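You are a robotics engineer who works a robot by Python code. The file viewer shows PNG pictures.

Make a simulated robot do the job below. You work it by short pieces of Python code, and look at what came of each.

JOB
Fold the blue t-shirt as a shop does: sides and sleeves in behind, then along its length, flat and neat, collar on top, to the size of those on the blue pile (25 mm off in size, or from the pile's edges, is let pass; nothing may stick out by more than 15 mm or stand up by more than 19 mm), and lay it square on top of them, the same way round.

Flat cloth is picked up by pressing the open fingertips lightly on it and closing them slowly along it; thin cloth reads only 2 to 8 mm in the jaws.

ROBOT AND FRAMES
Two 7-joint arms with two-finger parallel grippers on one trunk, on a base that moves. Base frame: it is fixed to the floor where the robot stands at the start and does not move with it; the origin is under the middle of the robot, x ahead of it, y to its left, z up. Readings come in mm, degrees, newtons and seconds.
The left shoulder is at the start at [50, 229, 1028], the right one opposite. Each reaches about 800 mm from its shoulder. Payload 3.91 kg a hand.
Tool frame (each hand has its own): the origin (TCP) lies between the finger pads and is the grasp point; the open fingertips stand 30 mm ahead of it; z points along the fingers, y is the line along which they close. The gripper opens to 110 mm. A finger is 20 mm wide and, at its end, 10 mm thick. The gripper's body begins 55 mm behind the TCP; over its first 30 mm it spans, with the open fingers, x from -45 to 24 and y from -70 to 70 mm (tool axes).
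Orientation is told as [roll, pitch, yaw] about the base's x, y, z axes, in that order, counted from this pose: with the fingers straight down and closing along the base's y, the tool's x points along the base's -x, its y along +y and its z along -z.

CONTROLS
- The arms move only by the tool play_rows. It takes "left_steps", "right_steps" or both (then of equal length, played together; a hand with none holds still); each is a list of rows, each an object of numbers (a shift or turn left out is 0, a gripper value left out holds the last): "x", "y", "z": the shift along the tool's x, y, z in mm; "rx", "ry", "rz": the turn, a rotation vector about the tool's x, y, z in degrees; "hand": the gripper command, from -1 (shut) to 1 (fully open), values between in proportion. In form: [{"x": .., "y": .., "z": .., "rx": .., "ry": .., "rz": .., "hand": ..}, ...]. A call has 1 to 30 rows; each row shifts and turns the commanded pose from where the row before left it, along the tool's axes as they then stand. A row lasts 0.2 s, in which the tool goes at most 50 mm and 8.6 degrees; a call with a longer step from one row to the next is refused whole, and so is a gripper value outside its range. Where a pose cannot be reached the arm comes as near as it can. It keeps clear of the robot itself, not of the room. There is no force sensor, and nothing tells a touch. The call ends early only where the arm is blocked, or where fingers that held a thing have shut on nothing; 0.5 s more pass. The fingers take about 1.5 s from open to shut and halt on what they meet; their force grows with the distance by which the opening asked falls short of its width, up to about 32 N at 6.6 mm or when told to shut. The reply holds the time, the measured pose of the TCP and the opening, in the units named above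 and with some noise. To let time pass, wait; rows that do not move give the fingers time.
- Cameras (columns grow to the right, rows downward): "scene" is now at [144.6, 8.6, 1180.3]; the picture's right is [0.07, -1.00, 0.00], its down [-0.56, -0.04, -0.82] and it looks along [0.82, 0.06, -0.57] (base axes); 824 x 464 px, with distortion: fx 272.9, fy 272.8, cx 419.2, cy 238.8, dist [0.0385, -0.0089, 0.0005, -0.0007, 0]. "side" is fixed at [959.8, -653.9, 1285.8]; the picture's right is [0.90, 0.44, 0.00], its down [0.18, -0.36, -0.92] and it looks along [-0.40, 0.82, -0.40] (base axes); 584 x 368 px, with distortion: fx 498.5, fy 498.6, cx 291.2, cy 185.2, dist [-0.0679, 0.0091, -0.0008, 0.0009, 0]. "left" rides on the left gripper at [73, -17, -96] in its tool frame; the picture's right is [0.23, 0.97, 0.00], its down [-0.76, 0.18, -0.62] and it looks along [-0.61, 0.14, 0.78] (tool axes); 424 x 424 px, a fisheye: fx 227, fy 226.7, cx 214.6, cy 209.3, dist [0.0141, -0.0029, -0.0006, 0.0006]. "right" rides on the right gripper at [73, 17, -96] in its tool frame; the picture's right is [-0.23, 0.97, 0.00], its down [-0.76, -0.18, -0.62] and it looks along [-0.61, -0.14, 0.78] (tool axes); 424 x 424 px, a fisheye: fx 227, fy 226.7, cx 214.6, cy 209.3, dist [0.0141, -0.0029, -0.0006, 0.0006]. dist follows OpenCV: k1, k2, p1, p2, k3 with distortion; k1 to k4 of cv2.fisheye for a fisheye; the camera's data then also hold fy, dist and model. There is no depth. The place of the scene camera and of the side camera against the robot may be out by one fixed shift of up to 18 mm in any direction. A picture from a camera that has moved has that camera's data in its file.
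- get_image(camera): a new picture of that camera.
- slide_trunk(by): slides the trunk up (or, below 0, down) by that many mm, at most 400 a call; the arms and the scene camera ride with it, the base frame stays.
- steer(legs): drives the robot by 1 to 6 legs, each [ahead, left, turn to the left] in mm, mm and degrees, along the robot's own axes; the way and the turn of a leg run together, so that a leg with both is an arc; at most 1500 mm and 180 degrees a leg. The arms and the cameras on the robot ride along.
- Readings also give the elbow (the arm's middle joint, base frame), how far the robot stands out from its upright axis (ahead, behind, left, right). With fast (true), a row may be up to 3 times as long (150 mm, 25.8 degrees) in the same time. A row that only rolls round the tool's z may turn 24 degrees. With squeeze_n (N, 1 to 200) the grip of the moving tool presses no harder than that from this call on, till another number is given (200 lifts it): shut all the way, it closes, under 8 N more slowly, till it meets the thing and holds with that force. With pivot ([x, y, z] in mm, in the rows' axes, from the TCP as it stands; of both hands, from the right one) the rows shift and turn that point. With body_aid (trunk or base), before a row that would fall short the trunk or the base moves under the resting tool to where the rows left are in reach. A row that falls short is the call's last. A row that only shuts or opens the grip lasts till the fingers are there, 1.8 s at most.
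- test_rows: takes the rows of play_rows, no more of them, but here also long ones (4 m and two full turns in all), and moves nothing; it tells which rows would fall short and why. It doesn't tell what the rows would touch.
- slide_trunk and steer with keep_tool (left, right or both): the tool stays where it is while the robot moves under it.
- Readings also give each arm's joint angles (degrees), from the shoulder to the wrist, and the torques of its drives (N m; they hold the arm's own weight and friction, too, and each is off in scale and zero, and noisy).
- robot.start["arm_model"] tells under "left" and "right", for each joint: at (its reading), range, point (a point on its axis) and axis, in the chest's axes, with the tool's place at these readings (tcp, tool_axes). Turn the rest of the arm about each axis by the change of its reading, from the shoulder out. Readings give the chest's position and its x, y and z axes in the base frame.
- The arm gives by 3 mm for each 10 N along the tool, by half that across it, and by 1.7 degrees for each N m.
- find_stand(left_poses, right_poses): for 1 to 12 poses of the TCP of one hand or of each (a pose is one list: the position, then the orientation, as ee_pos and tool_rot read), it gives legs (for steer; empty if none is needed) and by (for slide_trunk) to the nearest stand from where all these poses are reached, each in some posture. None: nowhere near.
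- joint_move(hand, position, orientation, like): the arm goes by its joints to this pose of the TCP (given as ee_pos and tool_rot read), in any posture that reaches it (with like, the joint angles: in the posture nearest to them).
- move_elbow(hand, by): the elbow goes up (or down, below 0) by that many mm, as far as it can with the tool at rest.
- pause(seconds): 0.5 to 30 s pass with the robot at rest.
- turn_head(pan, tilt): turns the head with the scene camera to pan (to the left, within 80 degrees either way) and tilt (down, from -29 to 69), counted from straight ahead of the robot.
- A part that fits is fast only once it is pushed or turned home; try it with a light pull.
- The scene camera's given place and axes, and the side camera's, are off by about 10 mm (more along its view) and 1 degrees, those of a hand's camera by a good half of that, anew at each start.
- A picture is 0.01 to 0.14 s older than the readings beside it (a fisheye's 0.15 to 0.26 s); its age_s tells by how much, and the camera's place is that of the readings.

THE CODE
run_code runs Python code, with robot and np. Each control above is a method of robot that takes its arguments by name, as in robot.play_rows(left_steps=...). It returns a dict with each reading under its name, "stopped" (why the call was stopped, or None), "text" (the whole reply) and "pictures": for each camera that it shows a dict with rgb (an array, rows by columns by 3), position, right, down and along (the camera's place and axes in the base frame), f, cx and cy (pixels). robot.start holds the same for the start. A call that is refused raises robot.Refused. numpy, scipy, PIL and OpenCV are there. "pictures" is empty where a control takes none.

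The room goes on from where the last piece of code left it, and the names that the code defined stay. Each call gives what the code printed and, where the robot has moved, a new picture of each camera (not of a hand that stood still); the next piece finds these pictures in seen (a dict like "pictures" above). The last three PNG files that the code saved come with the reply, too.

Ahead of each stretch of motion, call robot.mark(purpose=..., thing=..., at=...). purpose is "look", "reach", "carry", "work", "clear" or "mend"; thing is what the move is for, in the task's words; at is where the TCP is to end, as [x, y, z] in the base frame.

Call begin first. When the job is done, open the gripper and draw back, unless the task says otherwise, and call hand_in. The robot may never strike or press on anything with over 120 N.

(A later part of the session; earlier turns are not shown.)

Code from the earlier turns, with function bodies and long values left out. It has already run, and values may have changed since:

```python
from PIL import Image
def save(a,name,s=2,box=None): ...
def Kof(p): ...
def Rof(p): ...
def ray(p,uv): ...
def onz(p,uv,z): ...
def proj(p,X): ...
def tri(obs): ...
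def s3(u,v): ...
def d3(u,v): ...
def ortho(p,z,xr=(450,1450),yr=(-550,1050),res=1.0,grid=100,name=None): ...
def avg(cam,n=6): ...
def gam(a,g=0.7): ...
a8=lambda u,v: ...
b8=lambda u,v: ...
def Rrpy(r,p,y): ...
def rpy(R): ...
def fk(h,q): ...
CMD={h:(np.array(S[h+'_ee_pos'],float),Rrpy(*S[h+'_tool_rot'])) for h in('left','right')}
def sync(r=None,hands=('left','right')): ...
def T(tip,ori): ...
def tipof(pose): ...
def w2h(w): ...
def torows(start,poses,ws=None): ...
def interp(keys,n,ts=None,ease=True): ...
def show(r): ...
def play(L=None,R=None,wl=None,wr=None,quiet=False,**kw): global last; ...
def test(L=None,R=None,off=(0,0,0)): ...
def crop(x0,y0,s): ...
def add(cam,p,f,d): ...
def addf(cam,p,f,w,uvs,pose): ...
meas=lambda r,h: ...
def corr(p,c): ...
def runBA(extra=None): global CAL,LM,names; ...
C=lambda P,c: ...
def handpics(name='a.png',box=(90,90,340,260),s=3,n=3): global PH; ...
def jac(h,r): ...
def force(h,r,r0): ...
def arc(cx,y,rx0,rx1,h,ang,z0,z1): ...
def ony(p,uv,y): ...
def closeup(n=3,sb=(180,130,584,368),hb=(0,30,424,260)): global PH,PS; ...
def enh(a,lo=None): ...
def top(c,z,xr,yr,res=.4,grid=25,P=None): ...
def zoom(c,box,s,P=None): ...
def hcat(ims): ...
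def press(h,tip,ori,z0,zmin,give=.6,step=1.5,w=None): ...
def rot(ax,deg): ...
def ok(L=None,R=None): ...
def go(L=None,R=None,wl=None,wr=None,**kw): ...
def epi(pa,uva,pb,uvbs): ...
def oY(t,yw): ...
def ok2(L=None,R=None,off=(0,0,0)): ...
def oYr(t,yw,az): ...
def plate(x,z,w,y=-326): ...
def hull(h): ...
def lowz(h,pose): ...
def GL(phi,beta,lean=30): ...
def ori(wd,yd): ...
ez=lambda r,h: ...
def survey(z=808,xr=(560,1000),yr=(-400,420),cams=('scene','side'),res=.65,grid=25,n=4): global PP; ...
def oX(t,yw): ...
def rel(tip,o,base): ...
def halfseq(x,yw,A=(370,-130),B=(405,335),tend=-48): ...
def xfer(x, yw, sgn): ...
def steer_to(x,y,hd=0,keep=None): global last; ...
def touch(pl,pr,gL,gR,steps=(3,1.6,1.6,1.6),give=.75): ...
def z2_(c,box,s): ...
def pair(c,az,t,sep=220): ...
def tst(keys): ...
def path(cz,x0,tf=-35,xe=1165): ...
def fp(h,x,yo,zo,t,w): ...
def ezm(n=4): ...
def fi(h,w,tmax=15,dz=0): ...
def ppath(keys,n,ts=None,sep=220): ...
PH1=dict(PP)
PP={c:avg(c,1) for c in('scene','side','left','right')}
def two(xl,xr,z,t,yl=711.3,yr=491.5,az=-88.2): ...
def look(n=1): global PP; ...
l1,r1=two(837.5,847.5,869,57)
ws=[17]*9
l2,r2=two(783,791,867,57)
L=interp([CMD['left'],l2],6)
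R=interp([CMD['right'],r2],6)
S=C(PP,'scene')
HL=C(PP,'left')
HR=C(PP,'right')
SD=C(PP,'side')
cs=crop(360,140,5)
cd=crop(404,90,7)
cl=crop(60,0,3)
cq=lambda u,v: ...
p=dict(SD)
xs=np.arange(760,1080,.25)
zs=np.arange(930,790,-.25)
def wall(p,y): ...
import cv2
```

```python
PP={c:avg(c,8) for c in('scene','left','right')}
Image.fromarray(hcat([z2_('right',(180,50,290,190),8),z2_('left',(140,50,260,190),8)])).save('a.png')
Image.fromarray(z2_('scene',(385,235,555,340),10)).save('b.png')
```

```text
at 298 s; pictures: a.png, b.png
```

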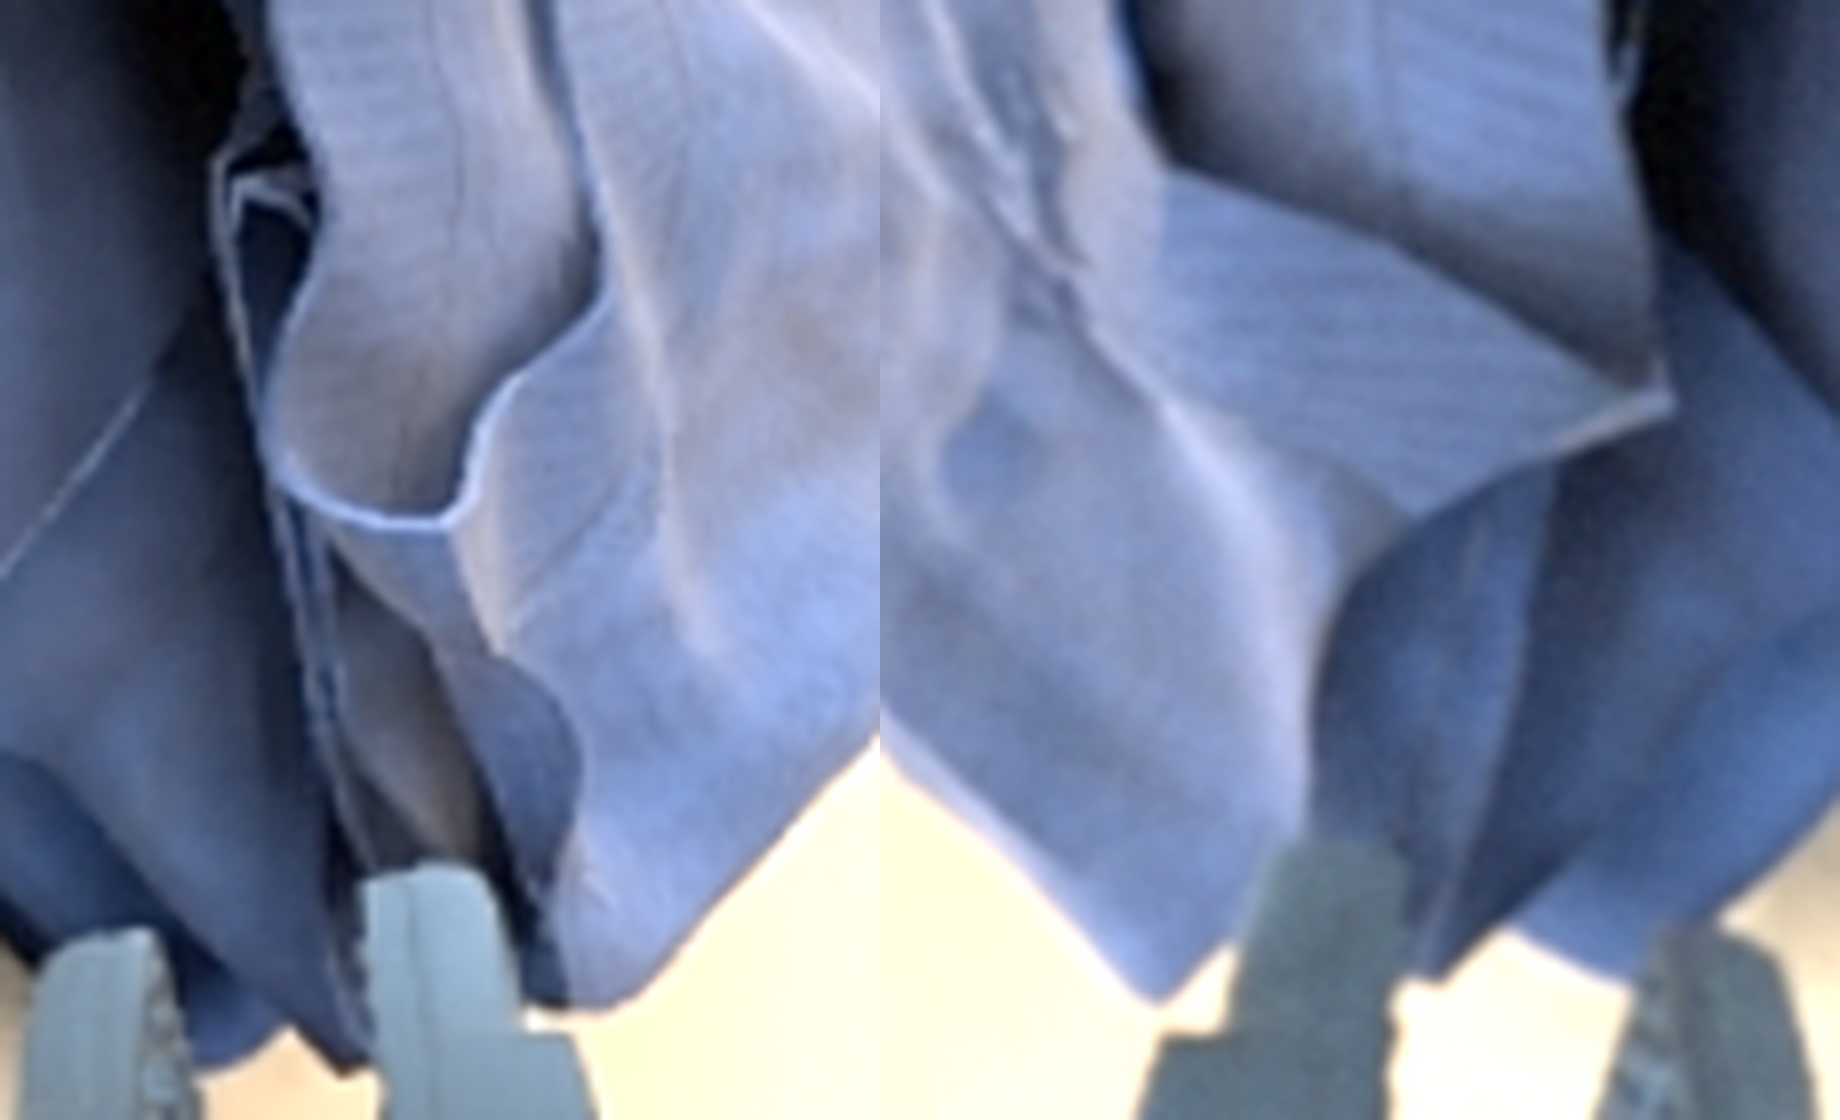

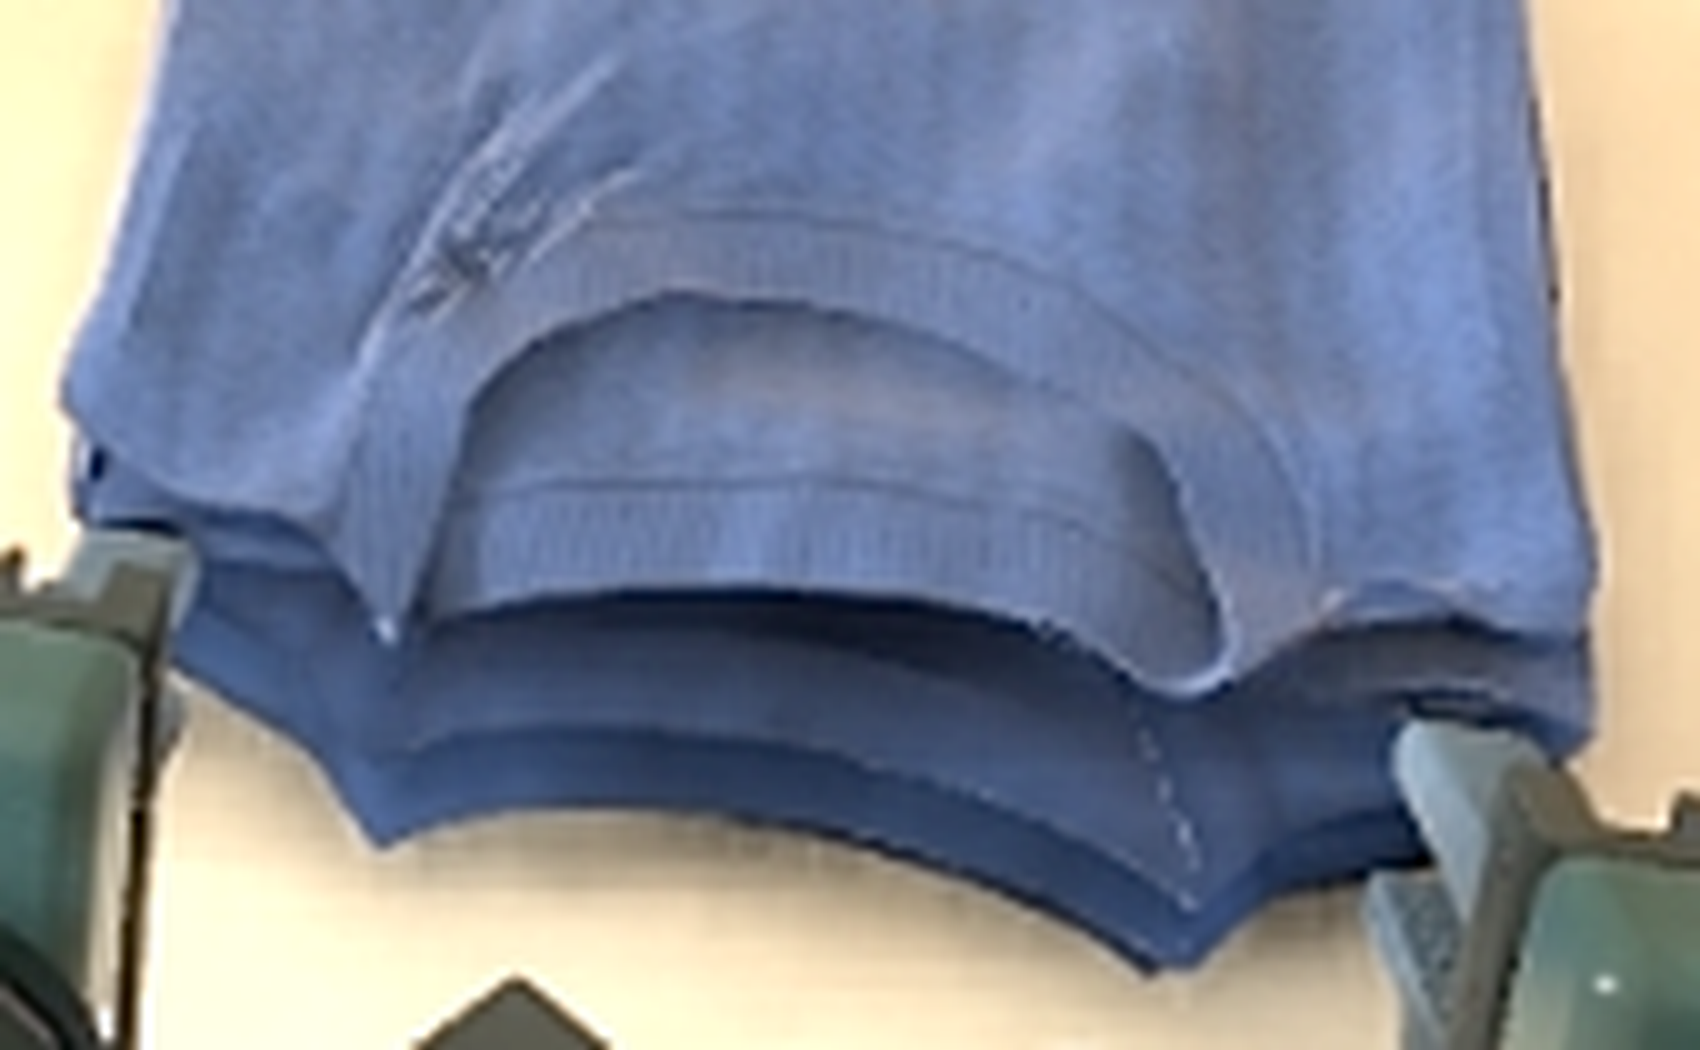

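```python
Zq=rot([0,0,1],-90)
def gl(tip,t): return T(tip,Zq@oX(t,180))
def gr(tip,t): return T(tip,Zq@oX(t,0))
KL=[CMD['left'],gl((786,714,886),38),gl((812,720,925),27),gl((960,728,950),25),gl((1105,728,940),26)]
KR=[CMD['right'],gr((793,491,886),38),gr((808,496,918),27),gr((826,506,926),20),gr((836,512,915),18)]
n=18
L=interp(KL,n,[0,1.2,2.1,3.4,4.8]);R=interp(KR,n,[0,1.2,2.1,3.4,4.8])
o,t=ok2(L,R); print(o,t[:600])
for l in L[:8]: print(tipof(l).round())
if o:
    robot.mark(purpose='reach',thing='far corner and right shoulder of the folded blue t-shirt',at=[1092,728,967])
    ws=[17,17,17,14,10,5,0]+[0]*(n-7)
    r=go(L,R,ws,ws)
    PP={c:avg(c,4) for c in('scene','side','left','right')}; PH6=dict(PP)
    Image.fromarray(hcat([z2_('left',(0,0,424,300),2),z2_('right',(0,0,424,300),2)])).save('a.png')
```

```text
True every row is in reach
[783. 711. 867.]
[783. 712. 869.]
[784. 712. 872.]
[784. 713. 877.]
[786. 714. 884.]
[788. 715. 893.]
[797. 717. 909.]
[810. 720. 924.]
t=301.6 stop=None base=[429.9, 599.7, 0.2] chest z=1155.6
 left: tip=[1104.3  728.1  939.6] err=[-0.6  0.2 -0.4] rot=[-25.8, 0.3, 90.0] w=0.0 q=[102.7, 17.0, -118.5, 64.1, -87.3, 55.3, -40.8] tq=[17.62, 0.14, 3.87, -2.08, -0.47, -0.4, 0.11] elb=[776.1, 904.1, 1213.0]
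 right: tip=[836.6 512.5 914.3] err=[ 0.7  0.5 -0.6] rot=[17.8, 0.1, -90.1] w=0.0 q=[118.6, 24.2, -126.3, 124.1, -100.1, 58.3, 10.0] tq=[10.84, 0.16, 4.01, -0.45, -0.3, -0.05, -0.07] elb=[743.1, 259.1, 1284.0]
at 302 s; pictures: scene, right, left, side, a.png
```

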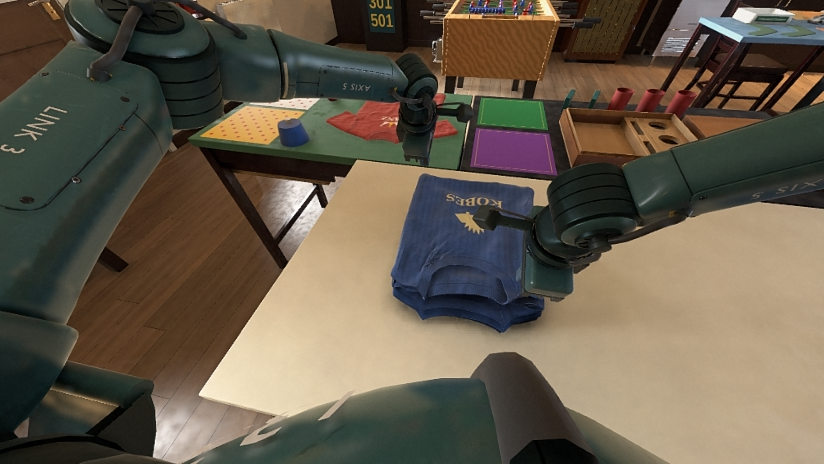

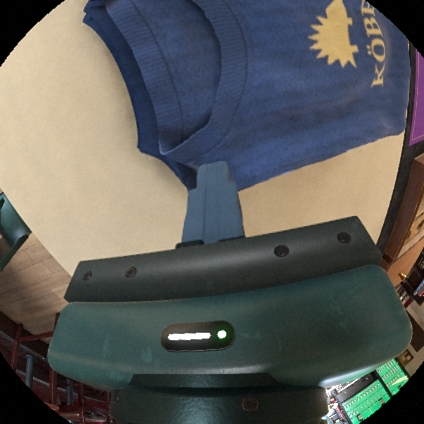

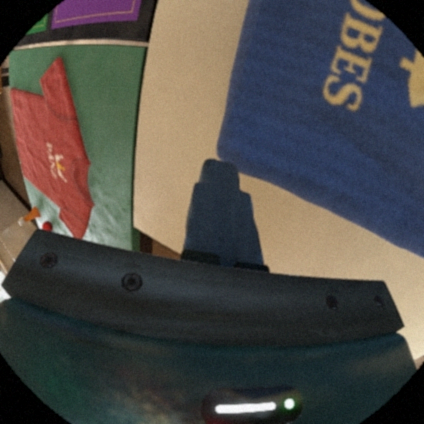

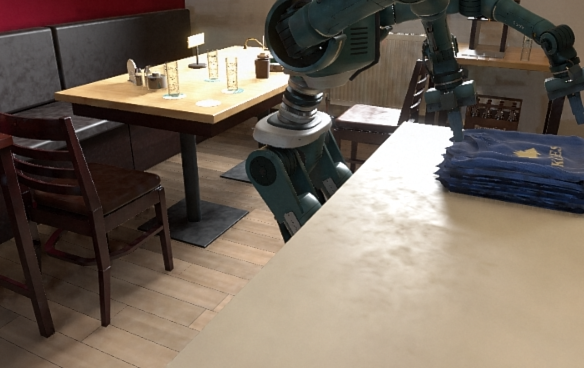

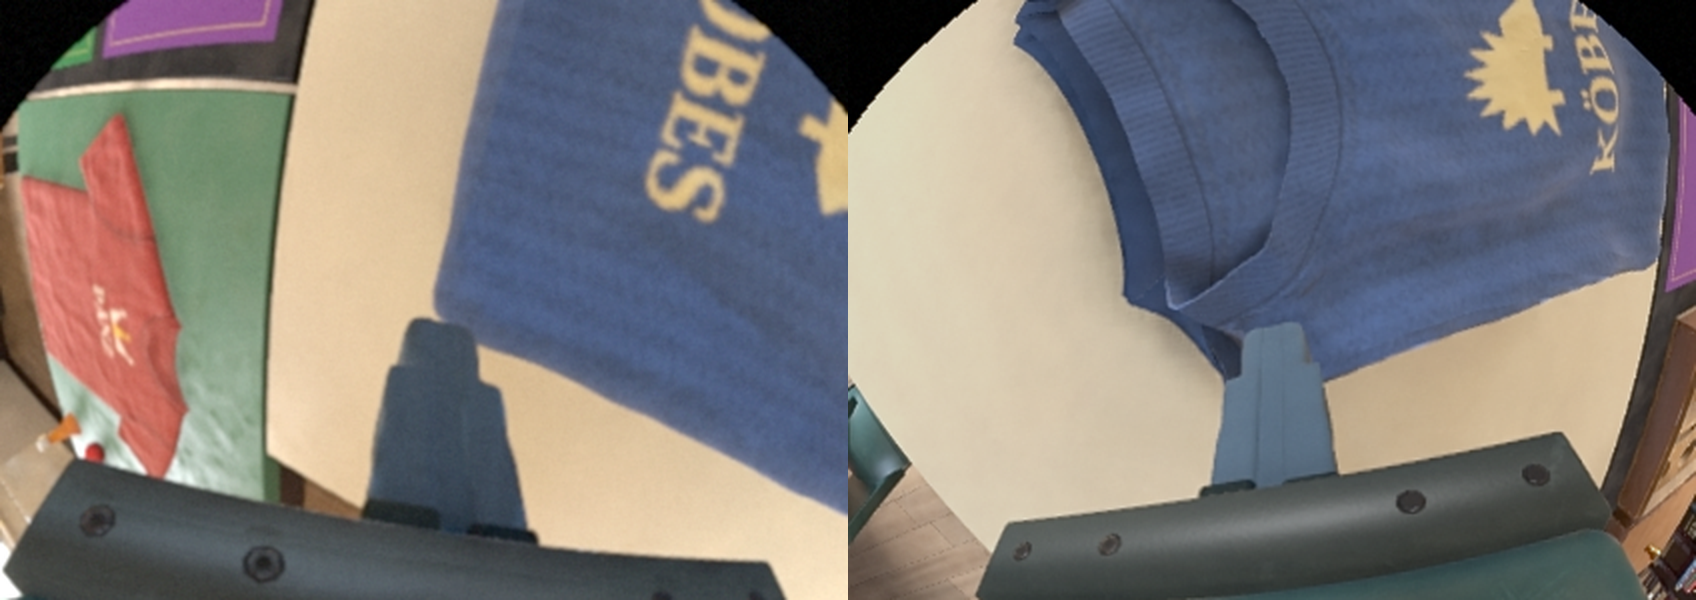

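```python
Image.fromarray(hcat([top('left',885,(1000,1170),(580,780),.25,10),top('scene',885,(1000,1170),(580,780),.25,10)])).save('a.png')
Image.fromarray(top('right',880,(760,1160),(440,700),.3,20)).save('b.png')
print(C(PP,'left')['position'],C(PP,'right')['position'])
```

```text
[1070.43287066  663.01763113 1055.81318318] [ 813.59365746  589.04234058 1050.23955832]
at 302 s; pictures: a.png, b.png
```

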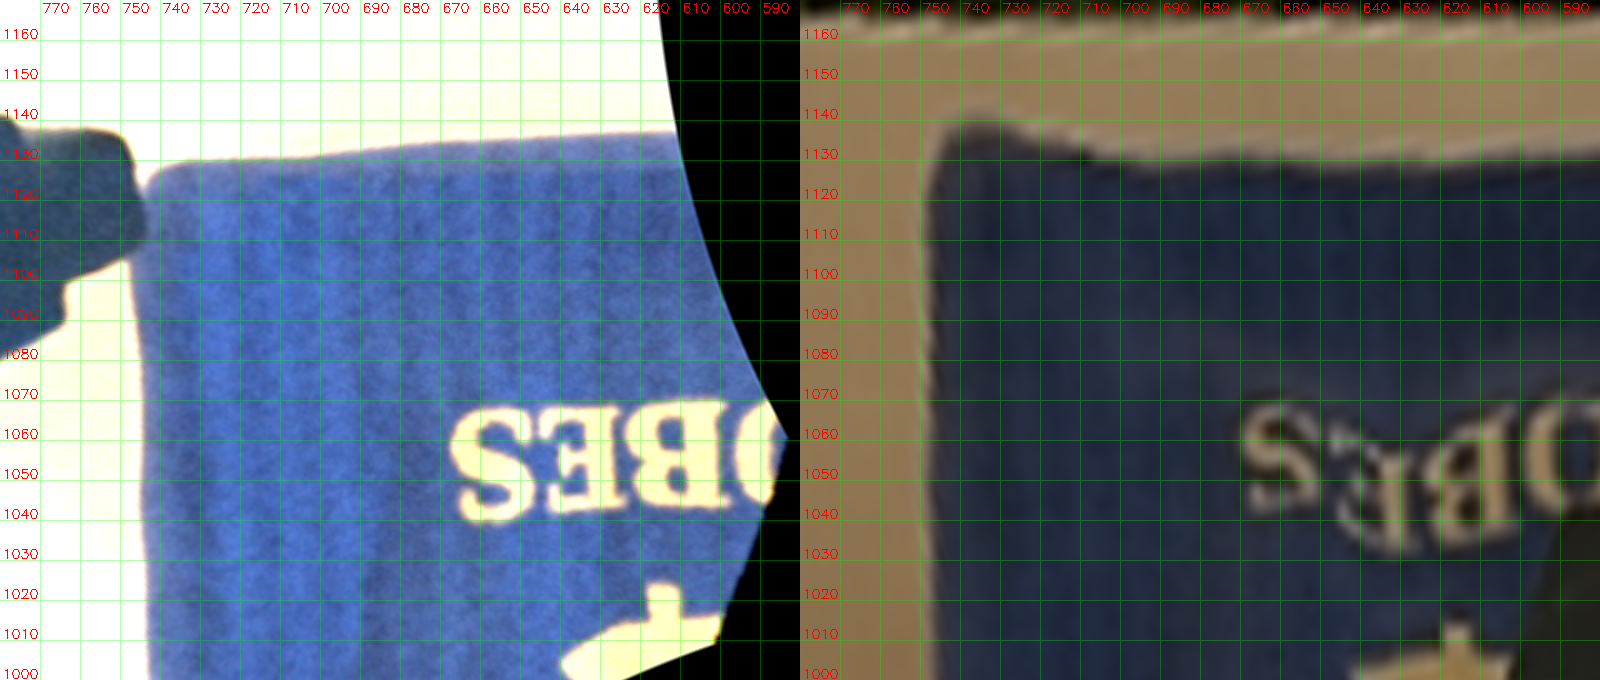

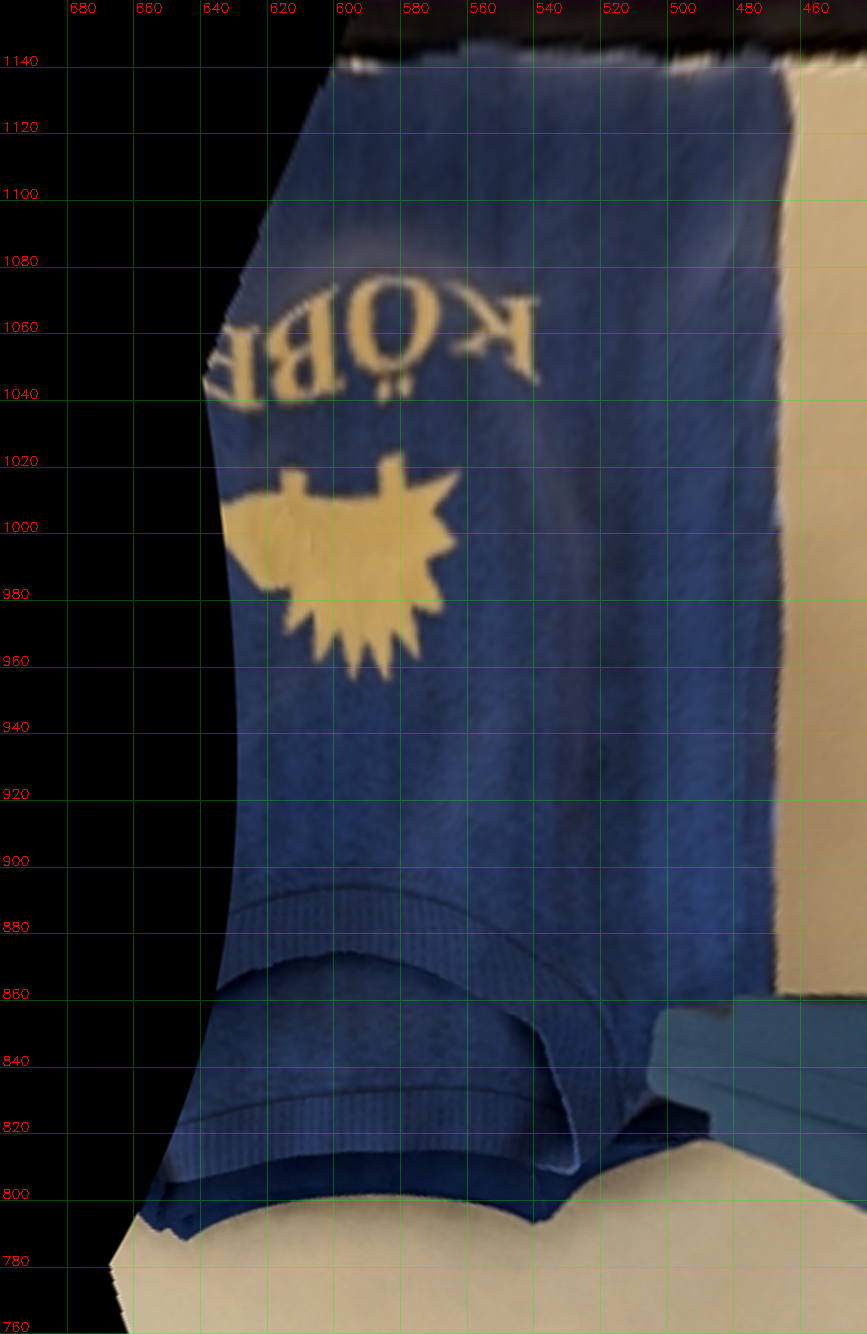

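```python
robot.mark(purpose='work',thing='far corner and right shoulder of the folded blue t-shirt',at=[1099,732,900])
KL=[CMD['left'],gl((1111,732,900),26),gl((1112,732,874),26),gl((1112,732,873),26),gl((1112,732,873),26),gl((1110,731,895),26),gl((1104,728,930),26)]
KR=[CMD['right'],gr((839,508,892),18),gr((838,507,874),18),gr((829,506.5,870),18),gr((820,506,866),18),gr((815,506,884),18),gr((815,508,918),18)]
ts=[0,1,2,2.8,3.6,4.4,5.4]
r=go(interp(KL,20,ts),interp(KR,20,ts))
PP={c:avg(c,4) for c in('scene','side','left','right')}; PH7=dict(PP)
Image.fromarray(hcat([z2_('left',(100,0,424,250),3),z2_('right',(60,0,340,250),3)])).save('a.png')
Image.fromarray(hcat([top('scene',885,(1080,1170),(680,780),.2,10,P=PH6),top('scene',885,(1080,1170),(680,780),.2,10),top('left',885,(1080,1170),(680,780),.2,10)])).save('b.png')
Image.fromarray(z2_('side',(404,90,584,220),7)).save('c.png')
```

```text
t=305.9 stop=None base=[429.9, 599.7, 0.2] chest z=1155.8
 left: tip=[1103.3  728.4  930.3] err=[-0.6  0.5  0.3] rot=[-25.9, 0.3, 90.0] w=0.0 q=[101.7, 17.2, -118.3, 64.5, -88.8, 54.7, -39.9] tq=[17.92, 0.71, 4.14, -1.96, -0.3, -0.27, 0.06] elb=[776.0, 904.9, 1207.0]
 right: tip=[815.2 508.1 917.1] err=[ 0.3  0.1 -0.8] rot=[17.8, 0.1, -90.1] w=0.0 q=[116.5, 27.1, -123.0, 128.6, -102.6, 62.7, 12.8] tq=[11.06, -1.03, 4.29, -0.73, -0.19, 0.09, -0.13] elb=[741.9, 245.0, 1273.0]
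at 306 s; pictures: scene, right, left, side, a.png, b.png, c.png
```

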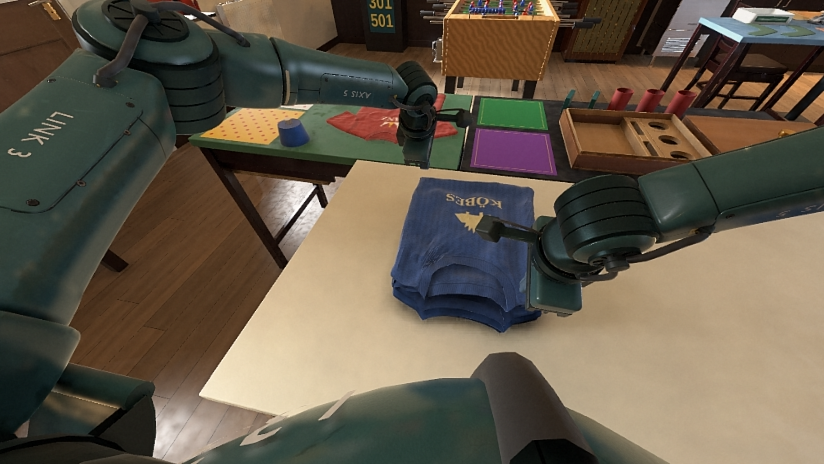

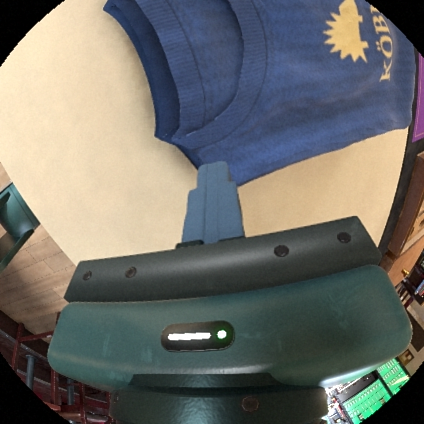

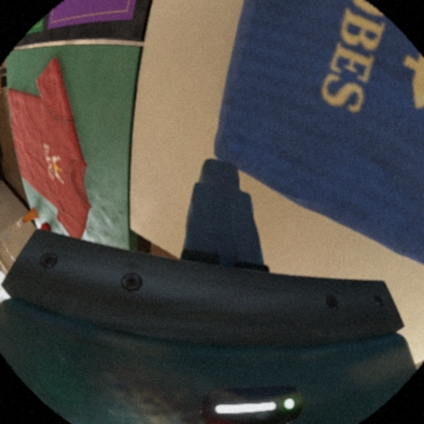

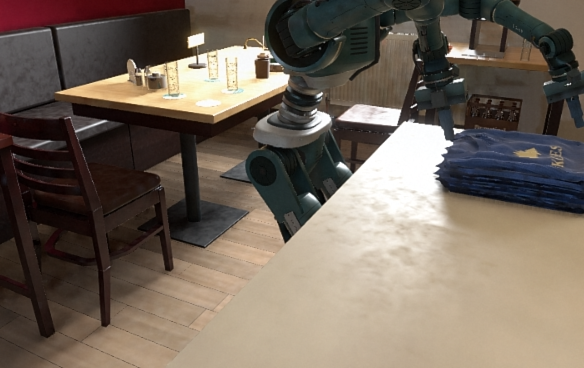

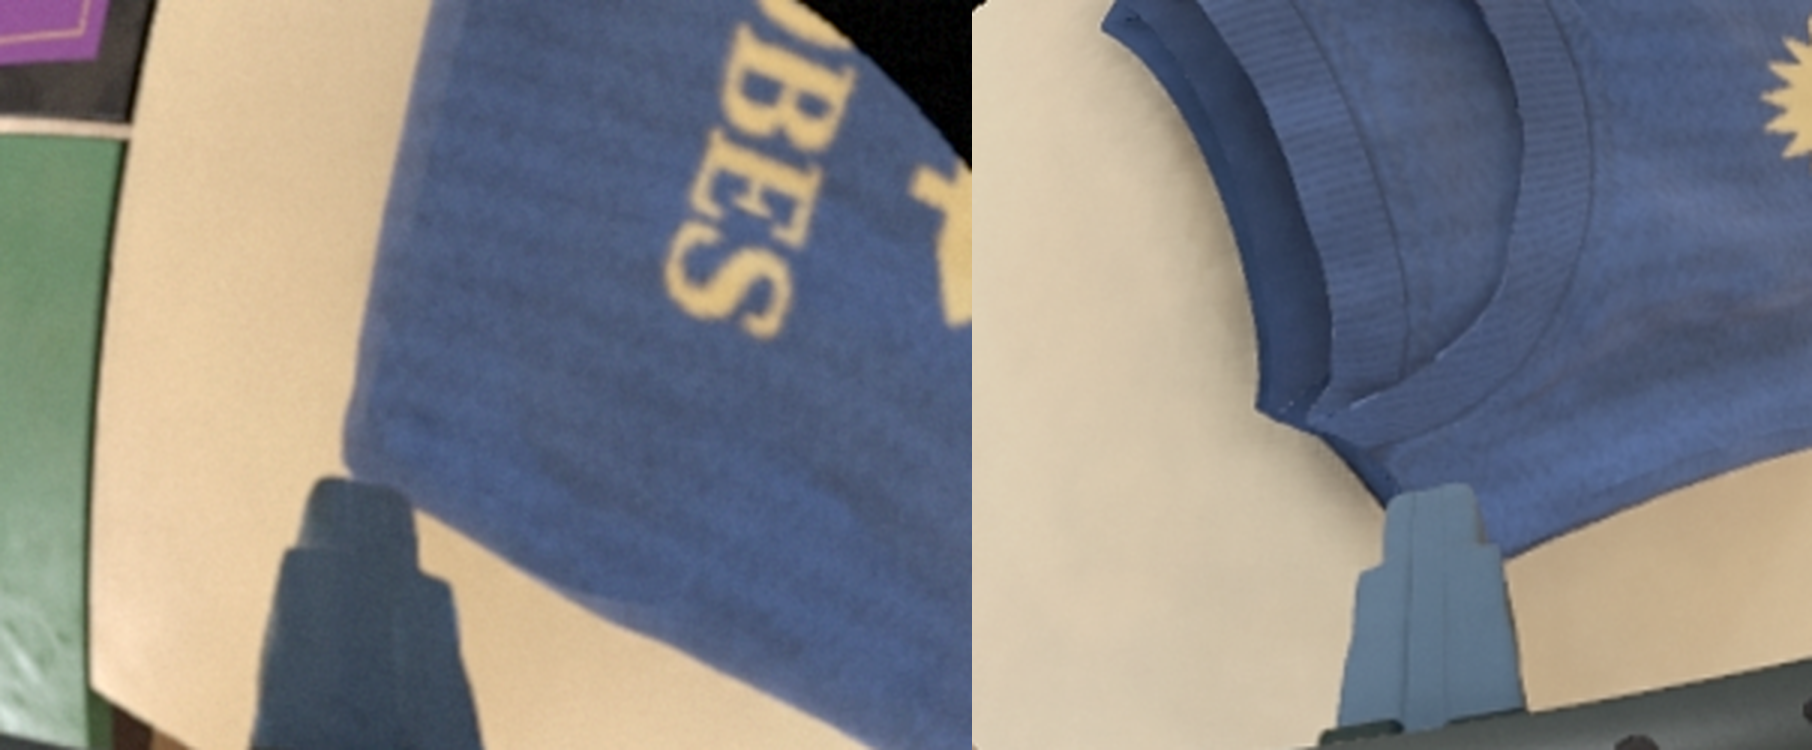

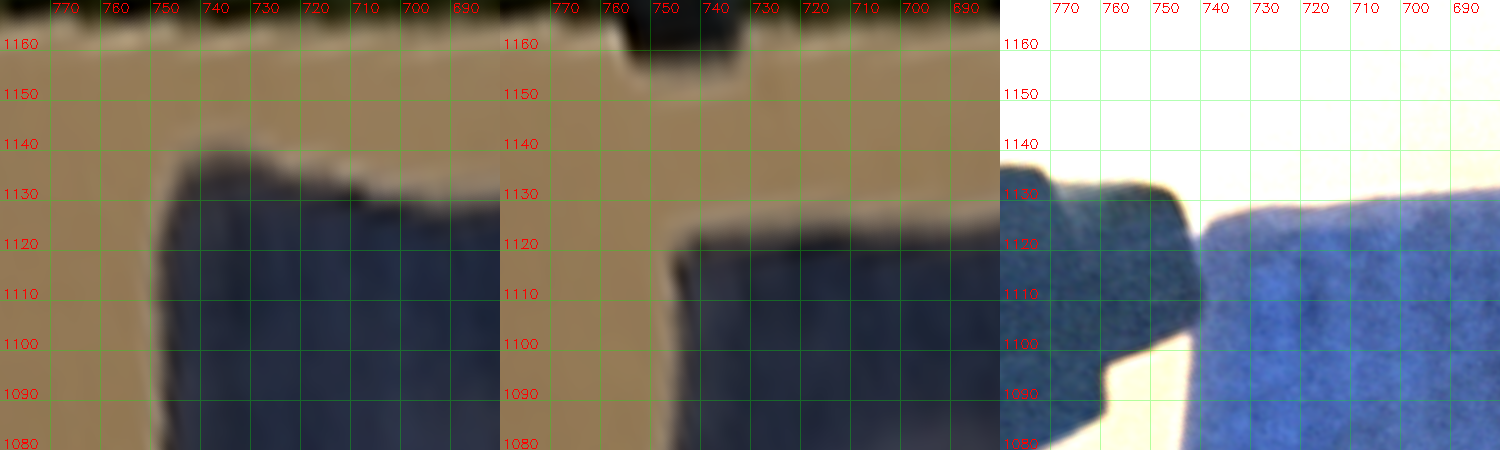

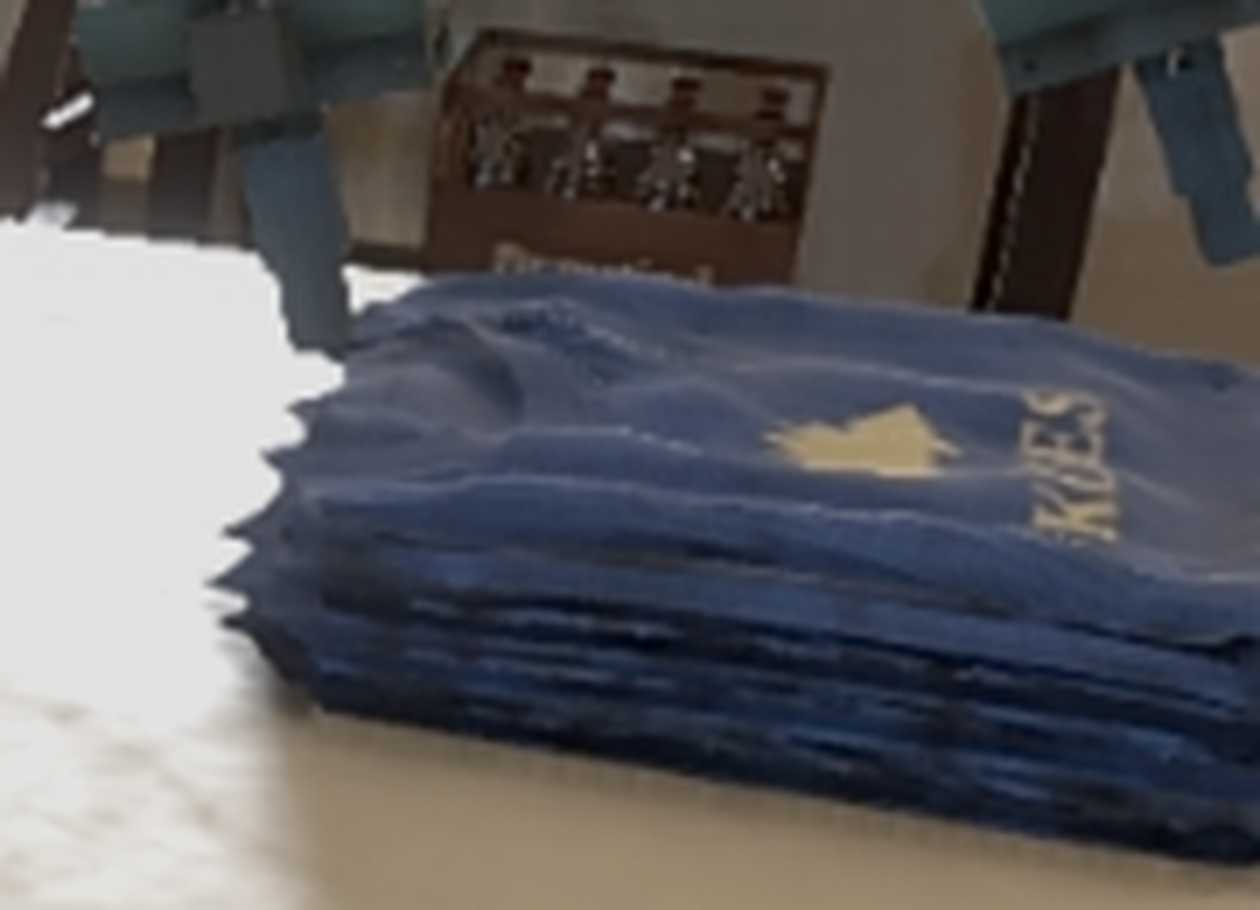

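```python
robot.mark(purpose='work',thing='side folds of the folded blue t-shirt, patted flat',at=[1099,484,900])
KL=[CMD['left'],gl((1030,729,915),3),gl((1018,729,895),0),gl((1018,729,870.5),0),gl((1018,729,870.5),0),gl((1016,729,900),0),gl((960,727,916),0),gl((902,724,898),0),gl((900,724,869),0),gl((900,724,869),0),gl((900,725,900),0),
    gl((885,745,935),4),gl((850,790,965),8),gl((825,820,980),10),gl((815,832,985),10),gl((812,836,986),10),gl((812,836,986),10)]
KR=[CMD['right'],gr((890,487,917),3),gr((905,484,895),0),gr((905,484,869),0),gr((905,484,869),0),gr((907,484,900),0),gr((962,484,916),0),gr((1018,484,898),0),gr((1020,484,870.5),0),gr((1020,484,870.5),0),gr((1020,484,902),0),
    gr((1065,484,925),14),gr((1113,485,903),26),gr((1116,485,874),26),gr((1116,485,873),26),gr((1114,485,897),26),gr((1105,485,930),26)]
ts=np.cumsum([0,5,1.6,2.2,1.2,2,2,2,2.2,1.2,2,3,3,2.2,1.2,1.8,2]); n=int(round(ts[-1]))
L=interp(KL,n,ts,ease=False); R=interp(KR,n,ts,ease=False)
tt=np.arange(1,n+1)*ts[-1]/n
wl=[60]*n; wr=[60 if t<ts[10] else 0 for t in tt]
print(n,max(np.linalg.norm(b[0]-a[0]) for S_ in(L,R) for a,b in zip(S_,S_[1:])),min(tipof(p)[2] for p in L+R))
r=go(L,R,wl,wr)
PP={c:avg(c,4) for c in('scene','side','left','right')}; PH8=dict(PP)
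Image.fromarray(z2_('scene',(360,140,600,345),5)).save('a.png')
SD=C(PP,'side'); Image.fromarray(np.vstack([wall(SD,468),wall(SD,725)])).save('b.png')
Image.fromarray(hcat([top('scene',882,(1040,1170),(440,780),.4,10),top('right',882,(1040,1170),(440,640),.4,10)])).save('c.png')
```

```text
35 35.39003587501161 869.0
t=313.8 stop=None base=[429.9, 599.7, 0.2] chest z=1155.7
 left: tip=[811.2 836.1 985.1] err=[-0.7  0.2 -0.8] rot=[-9.7, 0.1, 89.9] w=60.5 q=[127.9, 60.0, -123.0, 129.2, -84.2, 75.1, -26.0] tq=[9.56, -2.97, 4.19, -1.18, -0.07, -0.07, 0.05] elb=[619.1, 1089.0, 1251.1]
 right: tip=[1106.2  485.9  930. ] err=[ 1.2  0.9 -0.1] rot=[26.1, 0.0, -90.0] w=0.0 q=[103.2, 14.7, -121.9, 63.5, -86.0, 53.2, -38.5] tq=[16.44, 0.21, 4.61, -2.18, -0.28, -0.19, -0.08] elb=[781.9, 310.1, 1215.0]
at 314 s; pictures: scene, right, left, side, a.png, b.png, c.png
```

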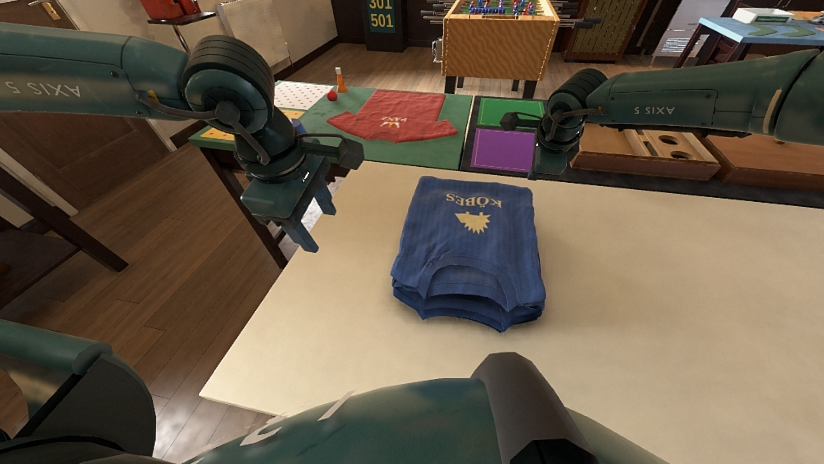

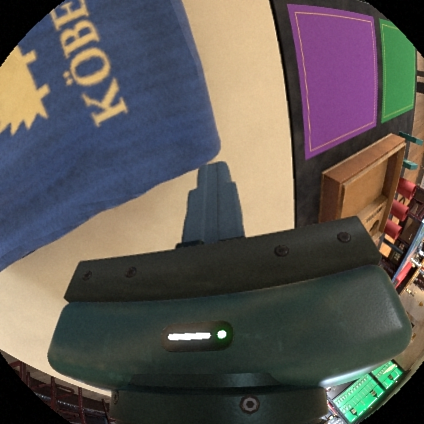

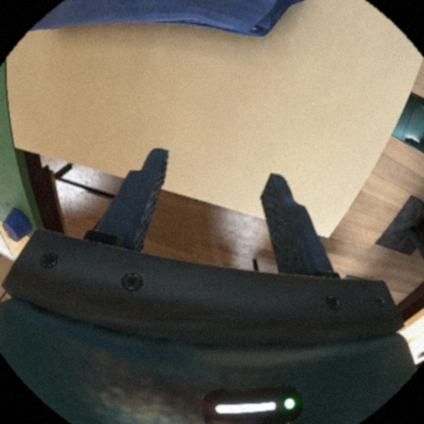

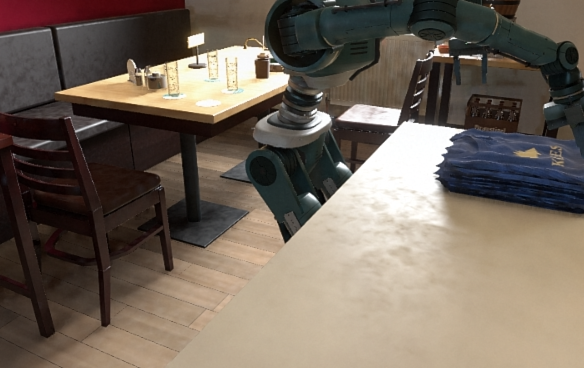

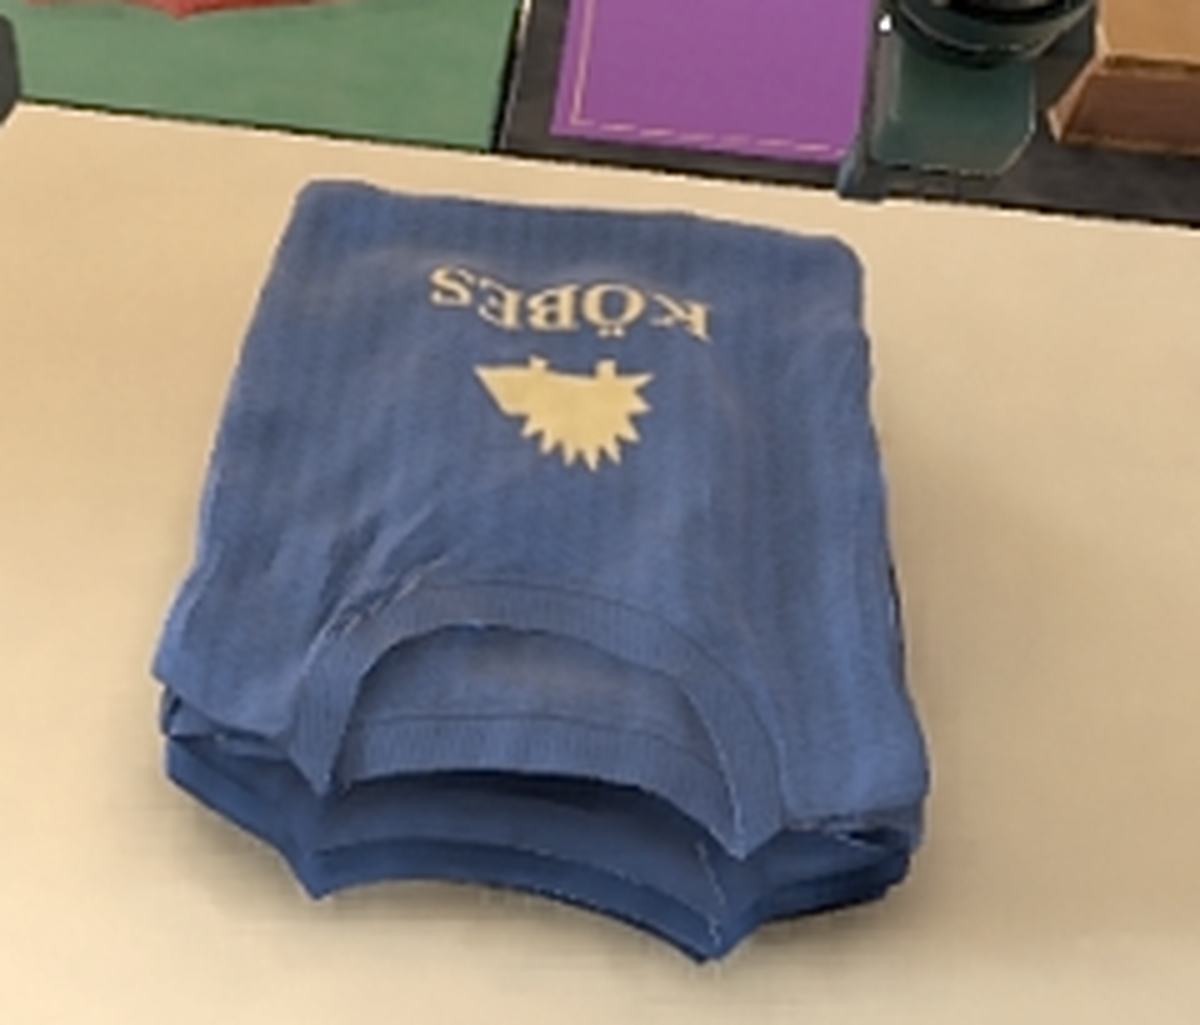

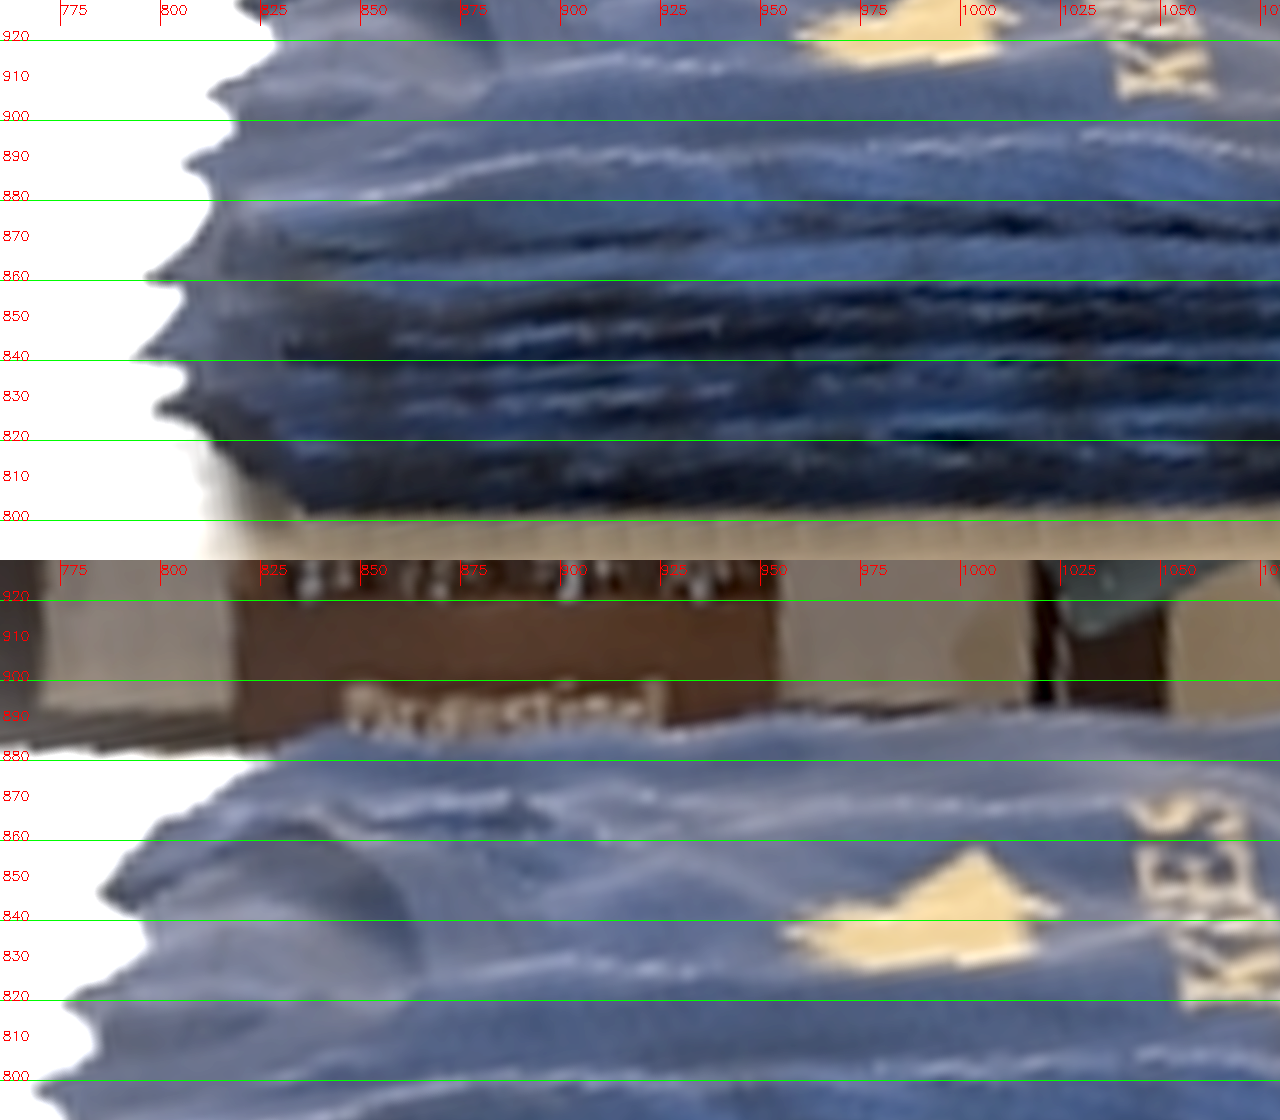

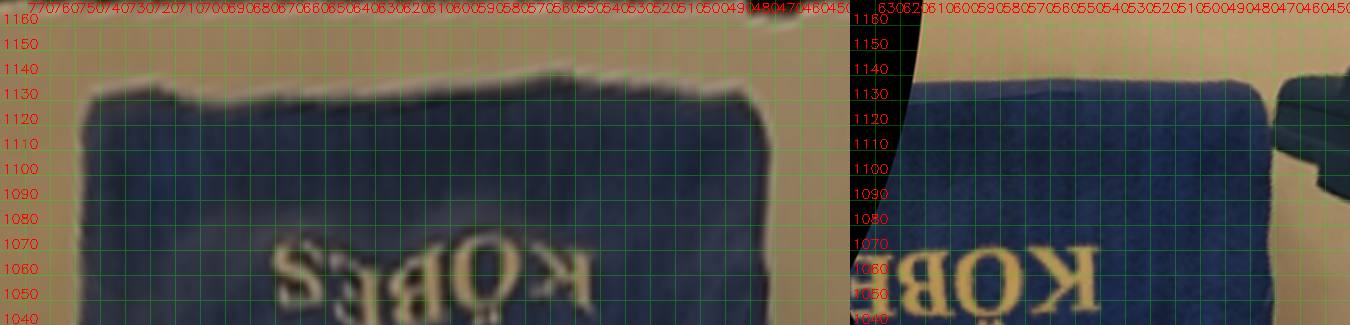

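```python
robot.mark(purpose='clear',thing='folded blue t-shirt on the blue pile',at=[807,365,1015])
n=13
R=interp([CMD['right'],gr((1040,455,975),22),gr((920,400,990),15),gr((812,364,986),10)],n,[0,1,2.2,3.4])
L=[CMD['left']]*n
r=go(L,R,[110]*n,[0,20]+[110]*(n-2))
PP={c:avg(c,6) for c in('scene','side','left','right')}; PH9=dict(PP)
Image.fromarray(hcat([top('scene',878,(750,1180),(430,790),.45,25),top('scene',850,(750,1180),(430,790),.45,25,P=PH1)])).save('a.png')
Image.fromarray(np.vstack([z2_('left',(20,0,340,60),5),z2_('right',(84,0,404,60),5)])).save('b.png')
Image.fromarray(z2_('side',(404,90,584,220),7)).save('c.png')
```

```text
t=316.8 stop=None base=[429.9, 599.7, 0.2] chest z=1156.2
 left: tip=[811.4 835.9 986.2] err=[-0.7 -0.1  0.2] rot=[-10.1, 0.0, 89.9] w=110.0 q=[128.0, 60.1, -122.9, 129.4, -84.6, 75.1, -25.8] tq=[9.41, -3.12, 4.14, -1.12, -0.23, -0.11, 0.08] elb=[618.0, 1089.2, 1252.1]
 right: tip=[812.5 364.4 985.3] err=[ 0.4  0.5 -0.7] rot=[10.2, -0.2, -89.9] w=110.0 q=[129.0, 60.1, -124.2, 129.9, -84.7, 74.7, -24.9] tq=[8.47, -4.48, 4.72, -1.19, -0.01, -0.07, -0.13] elb=[623.0, 110.0, 1254.0]
at 317 s; pictures: scene, right, left, side, a.png, b.png, c.png
```

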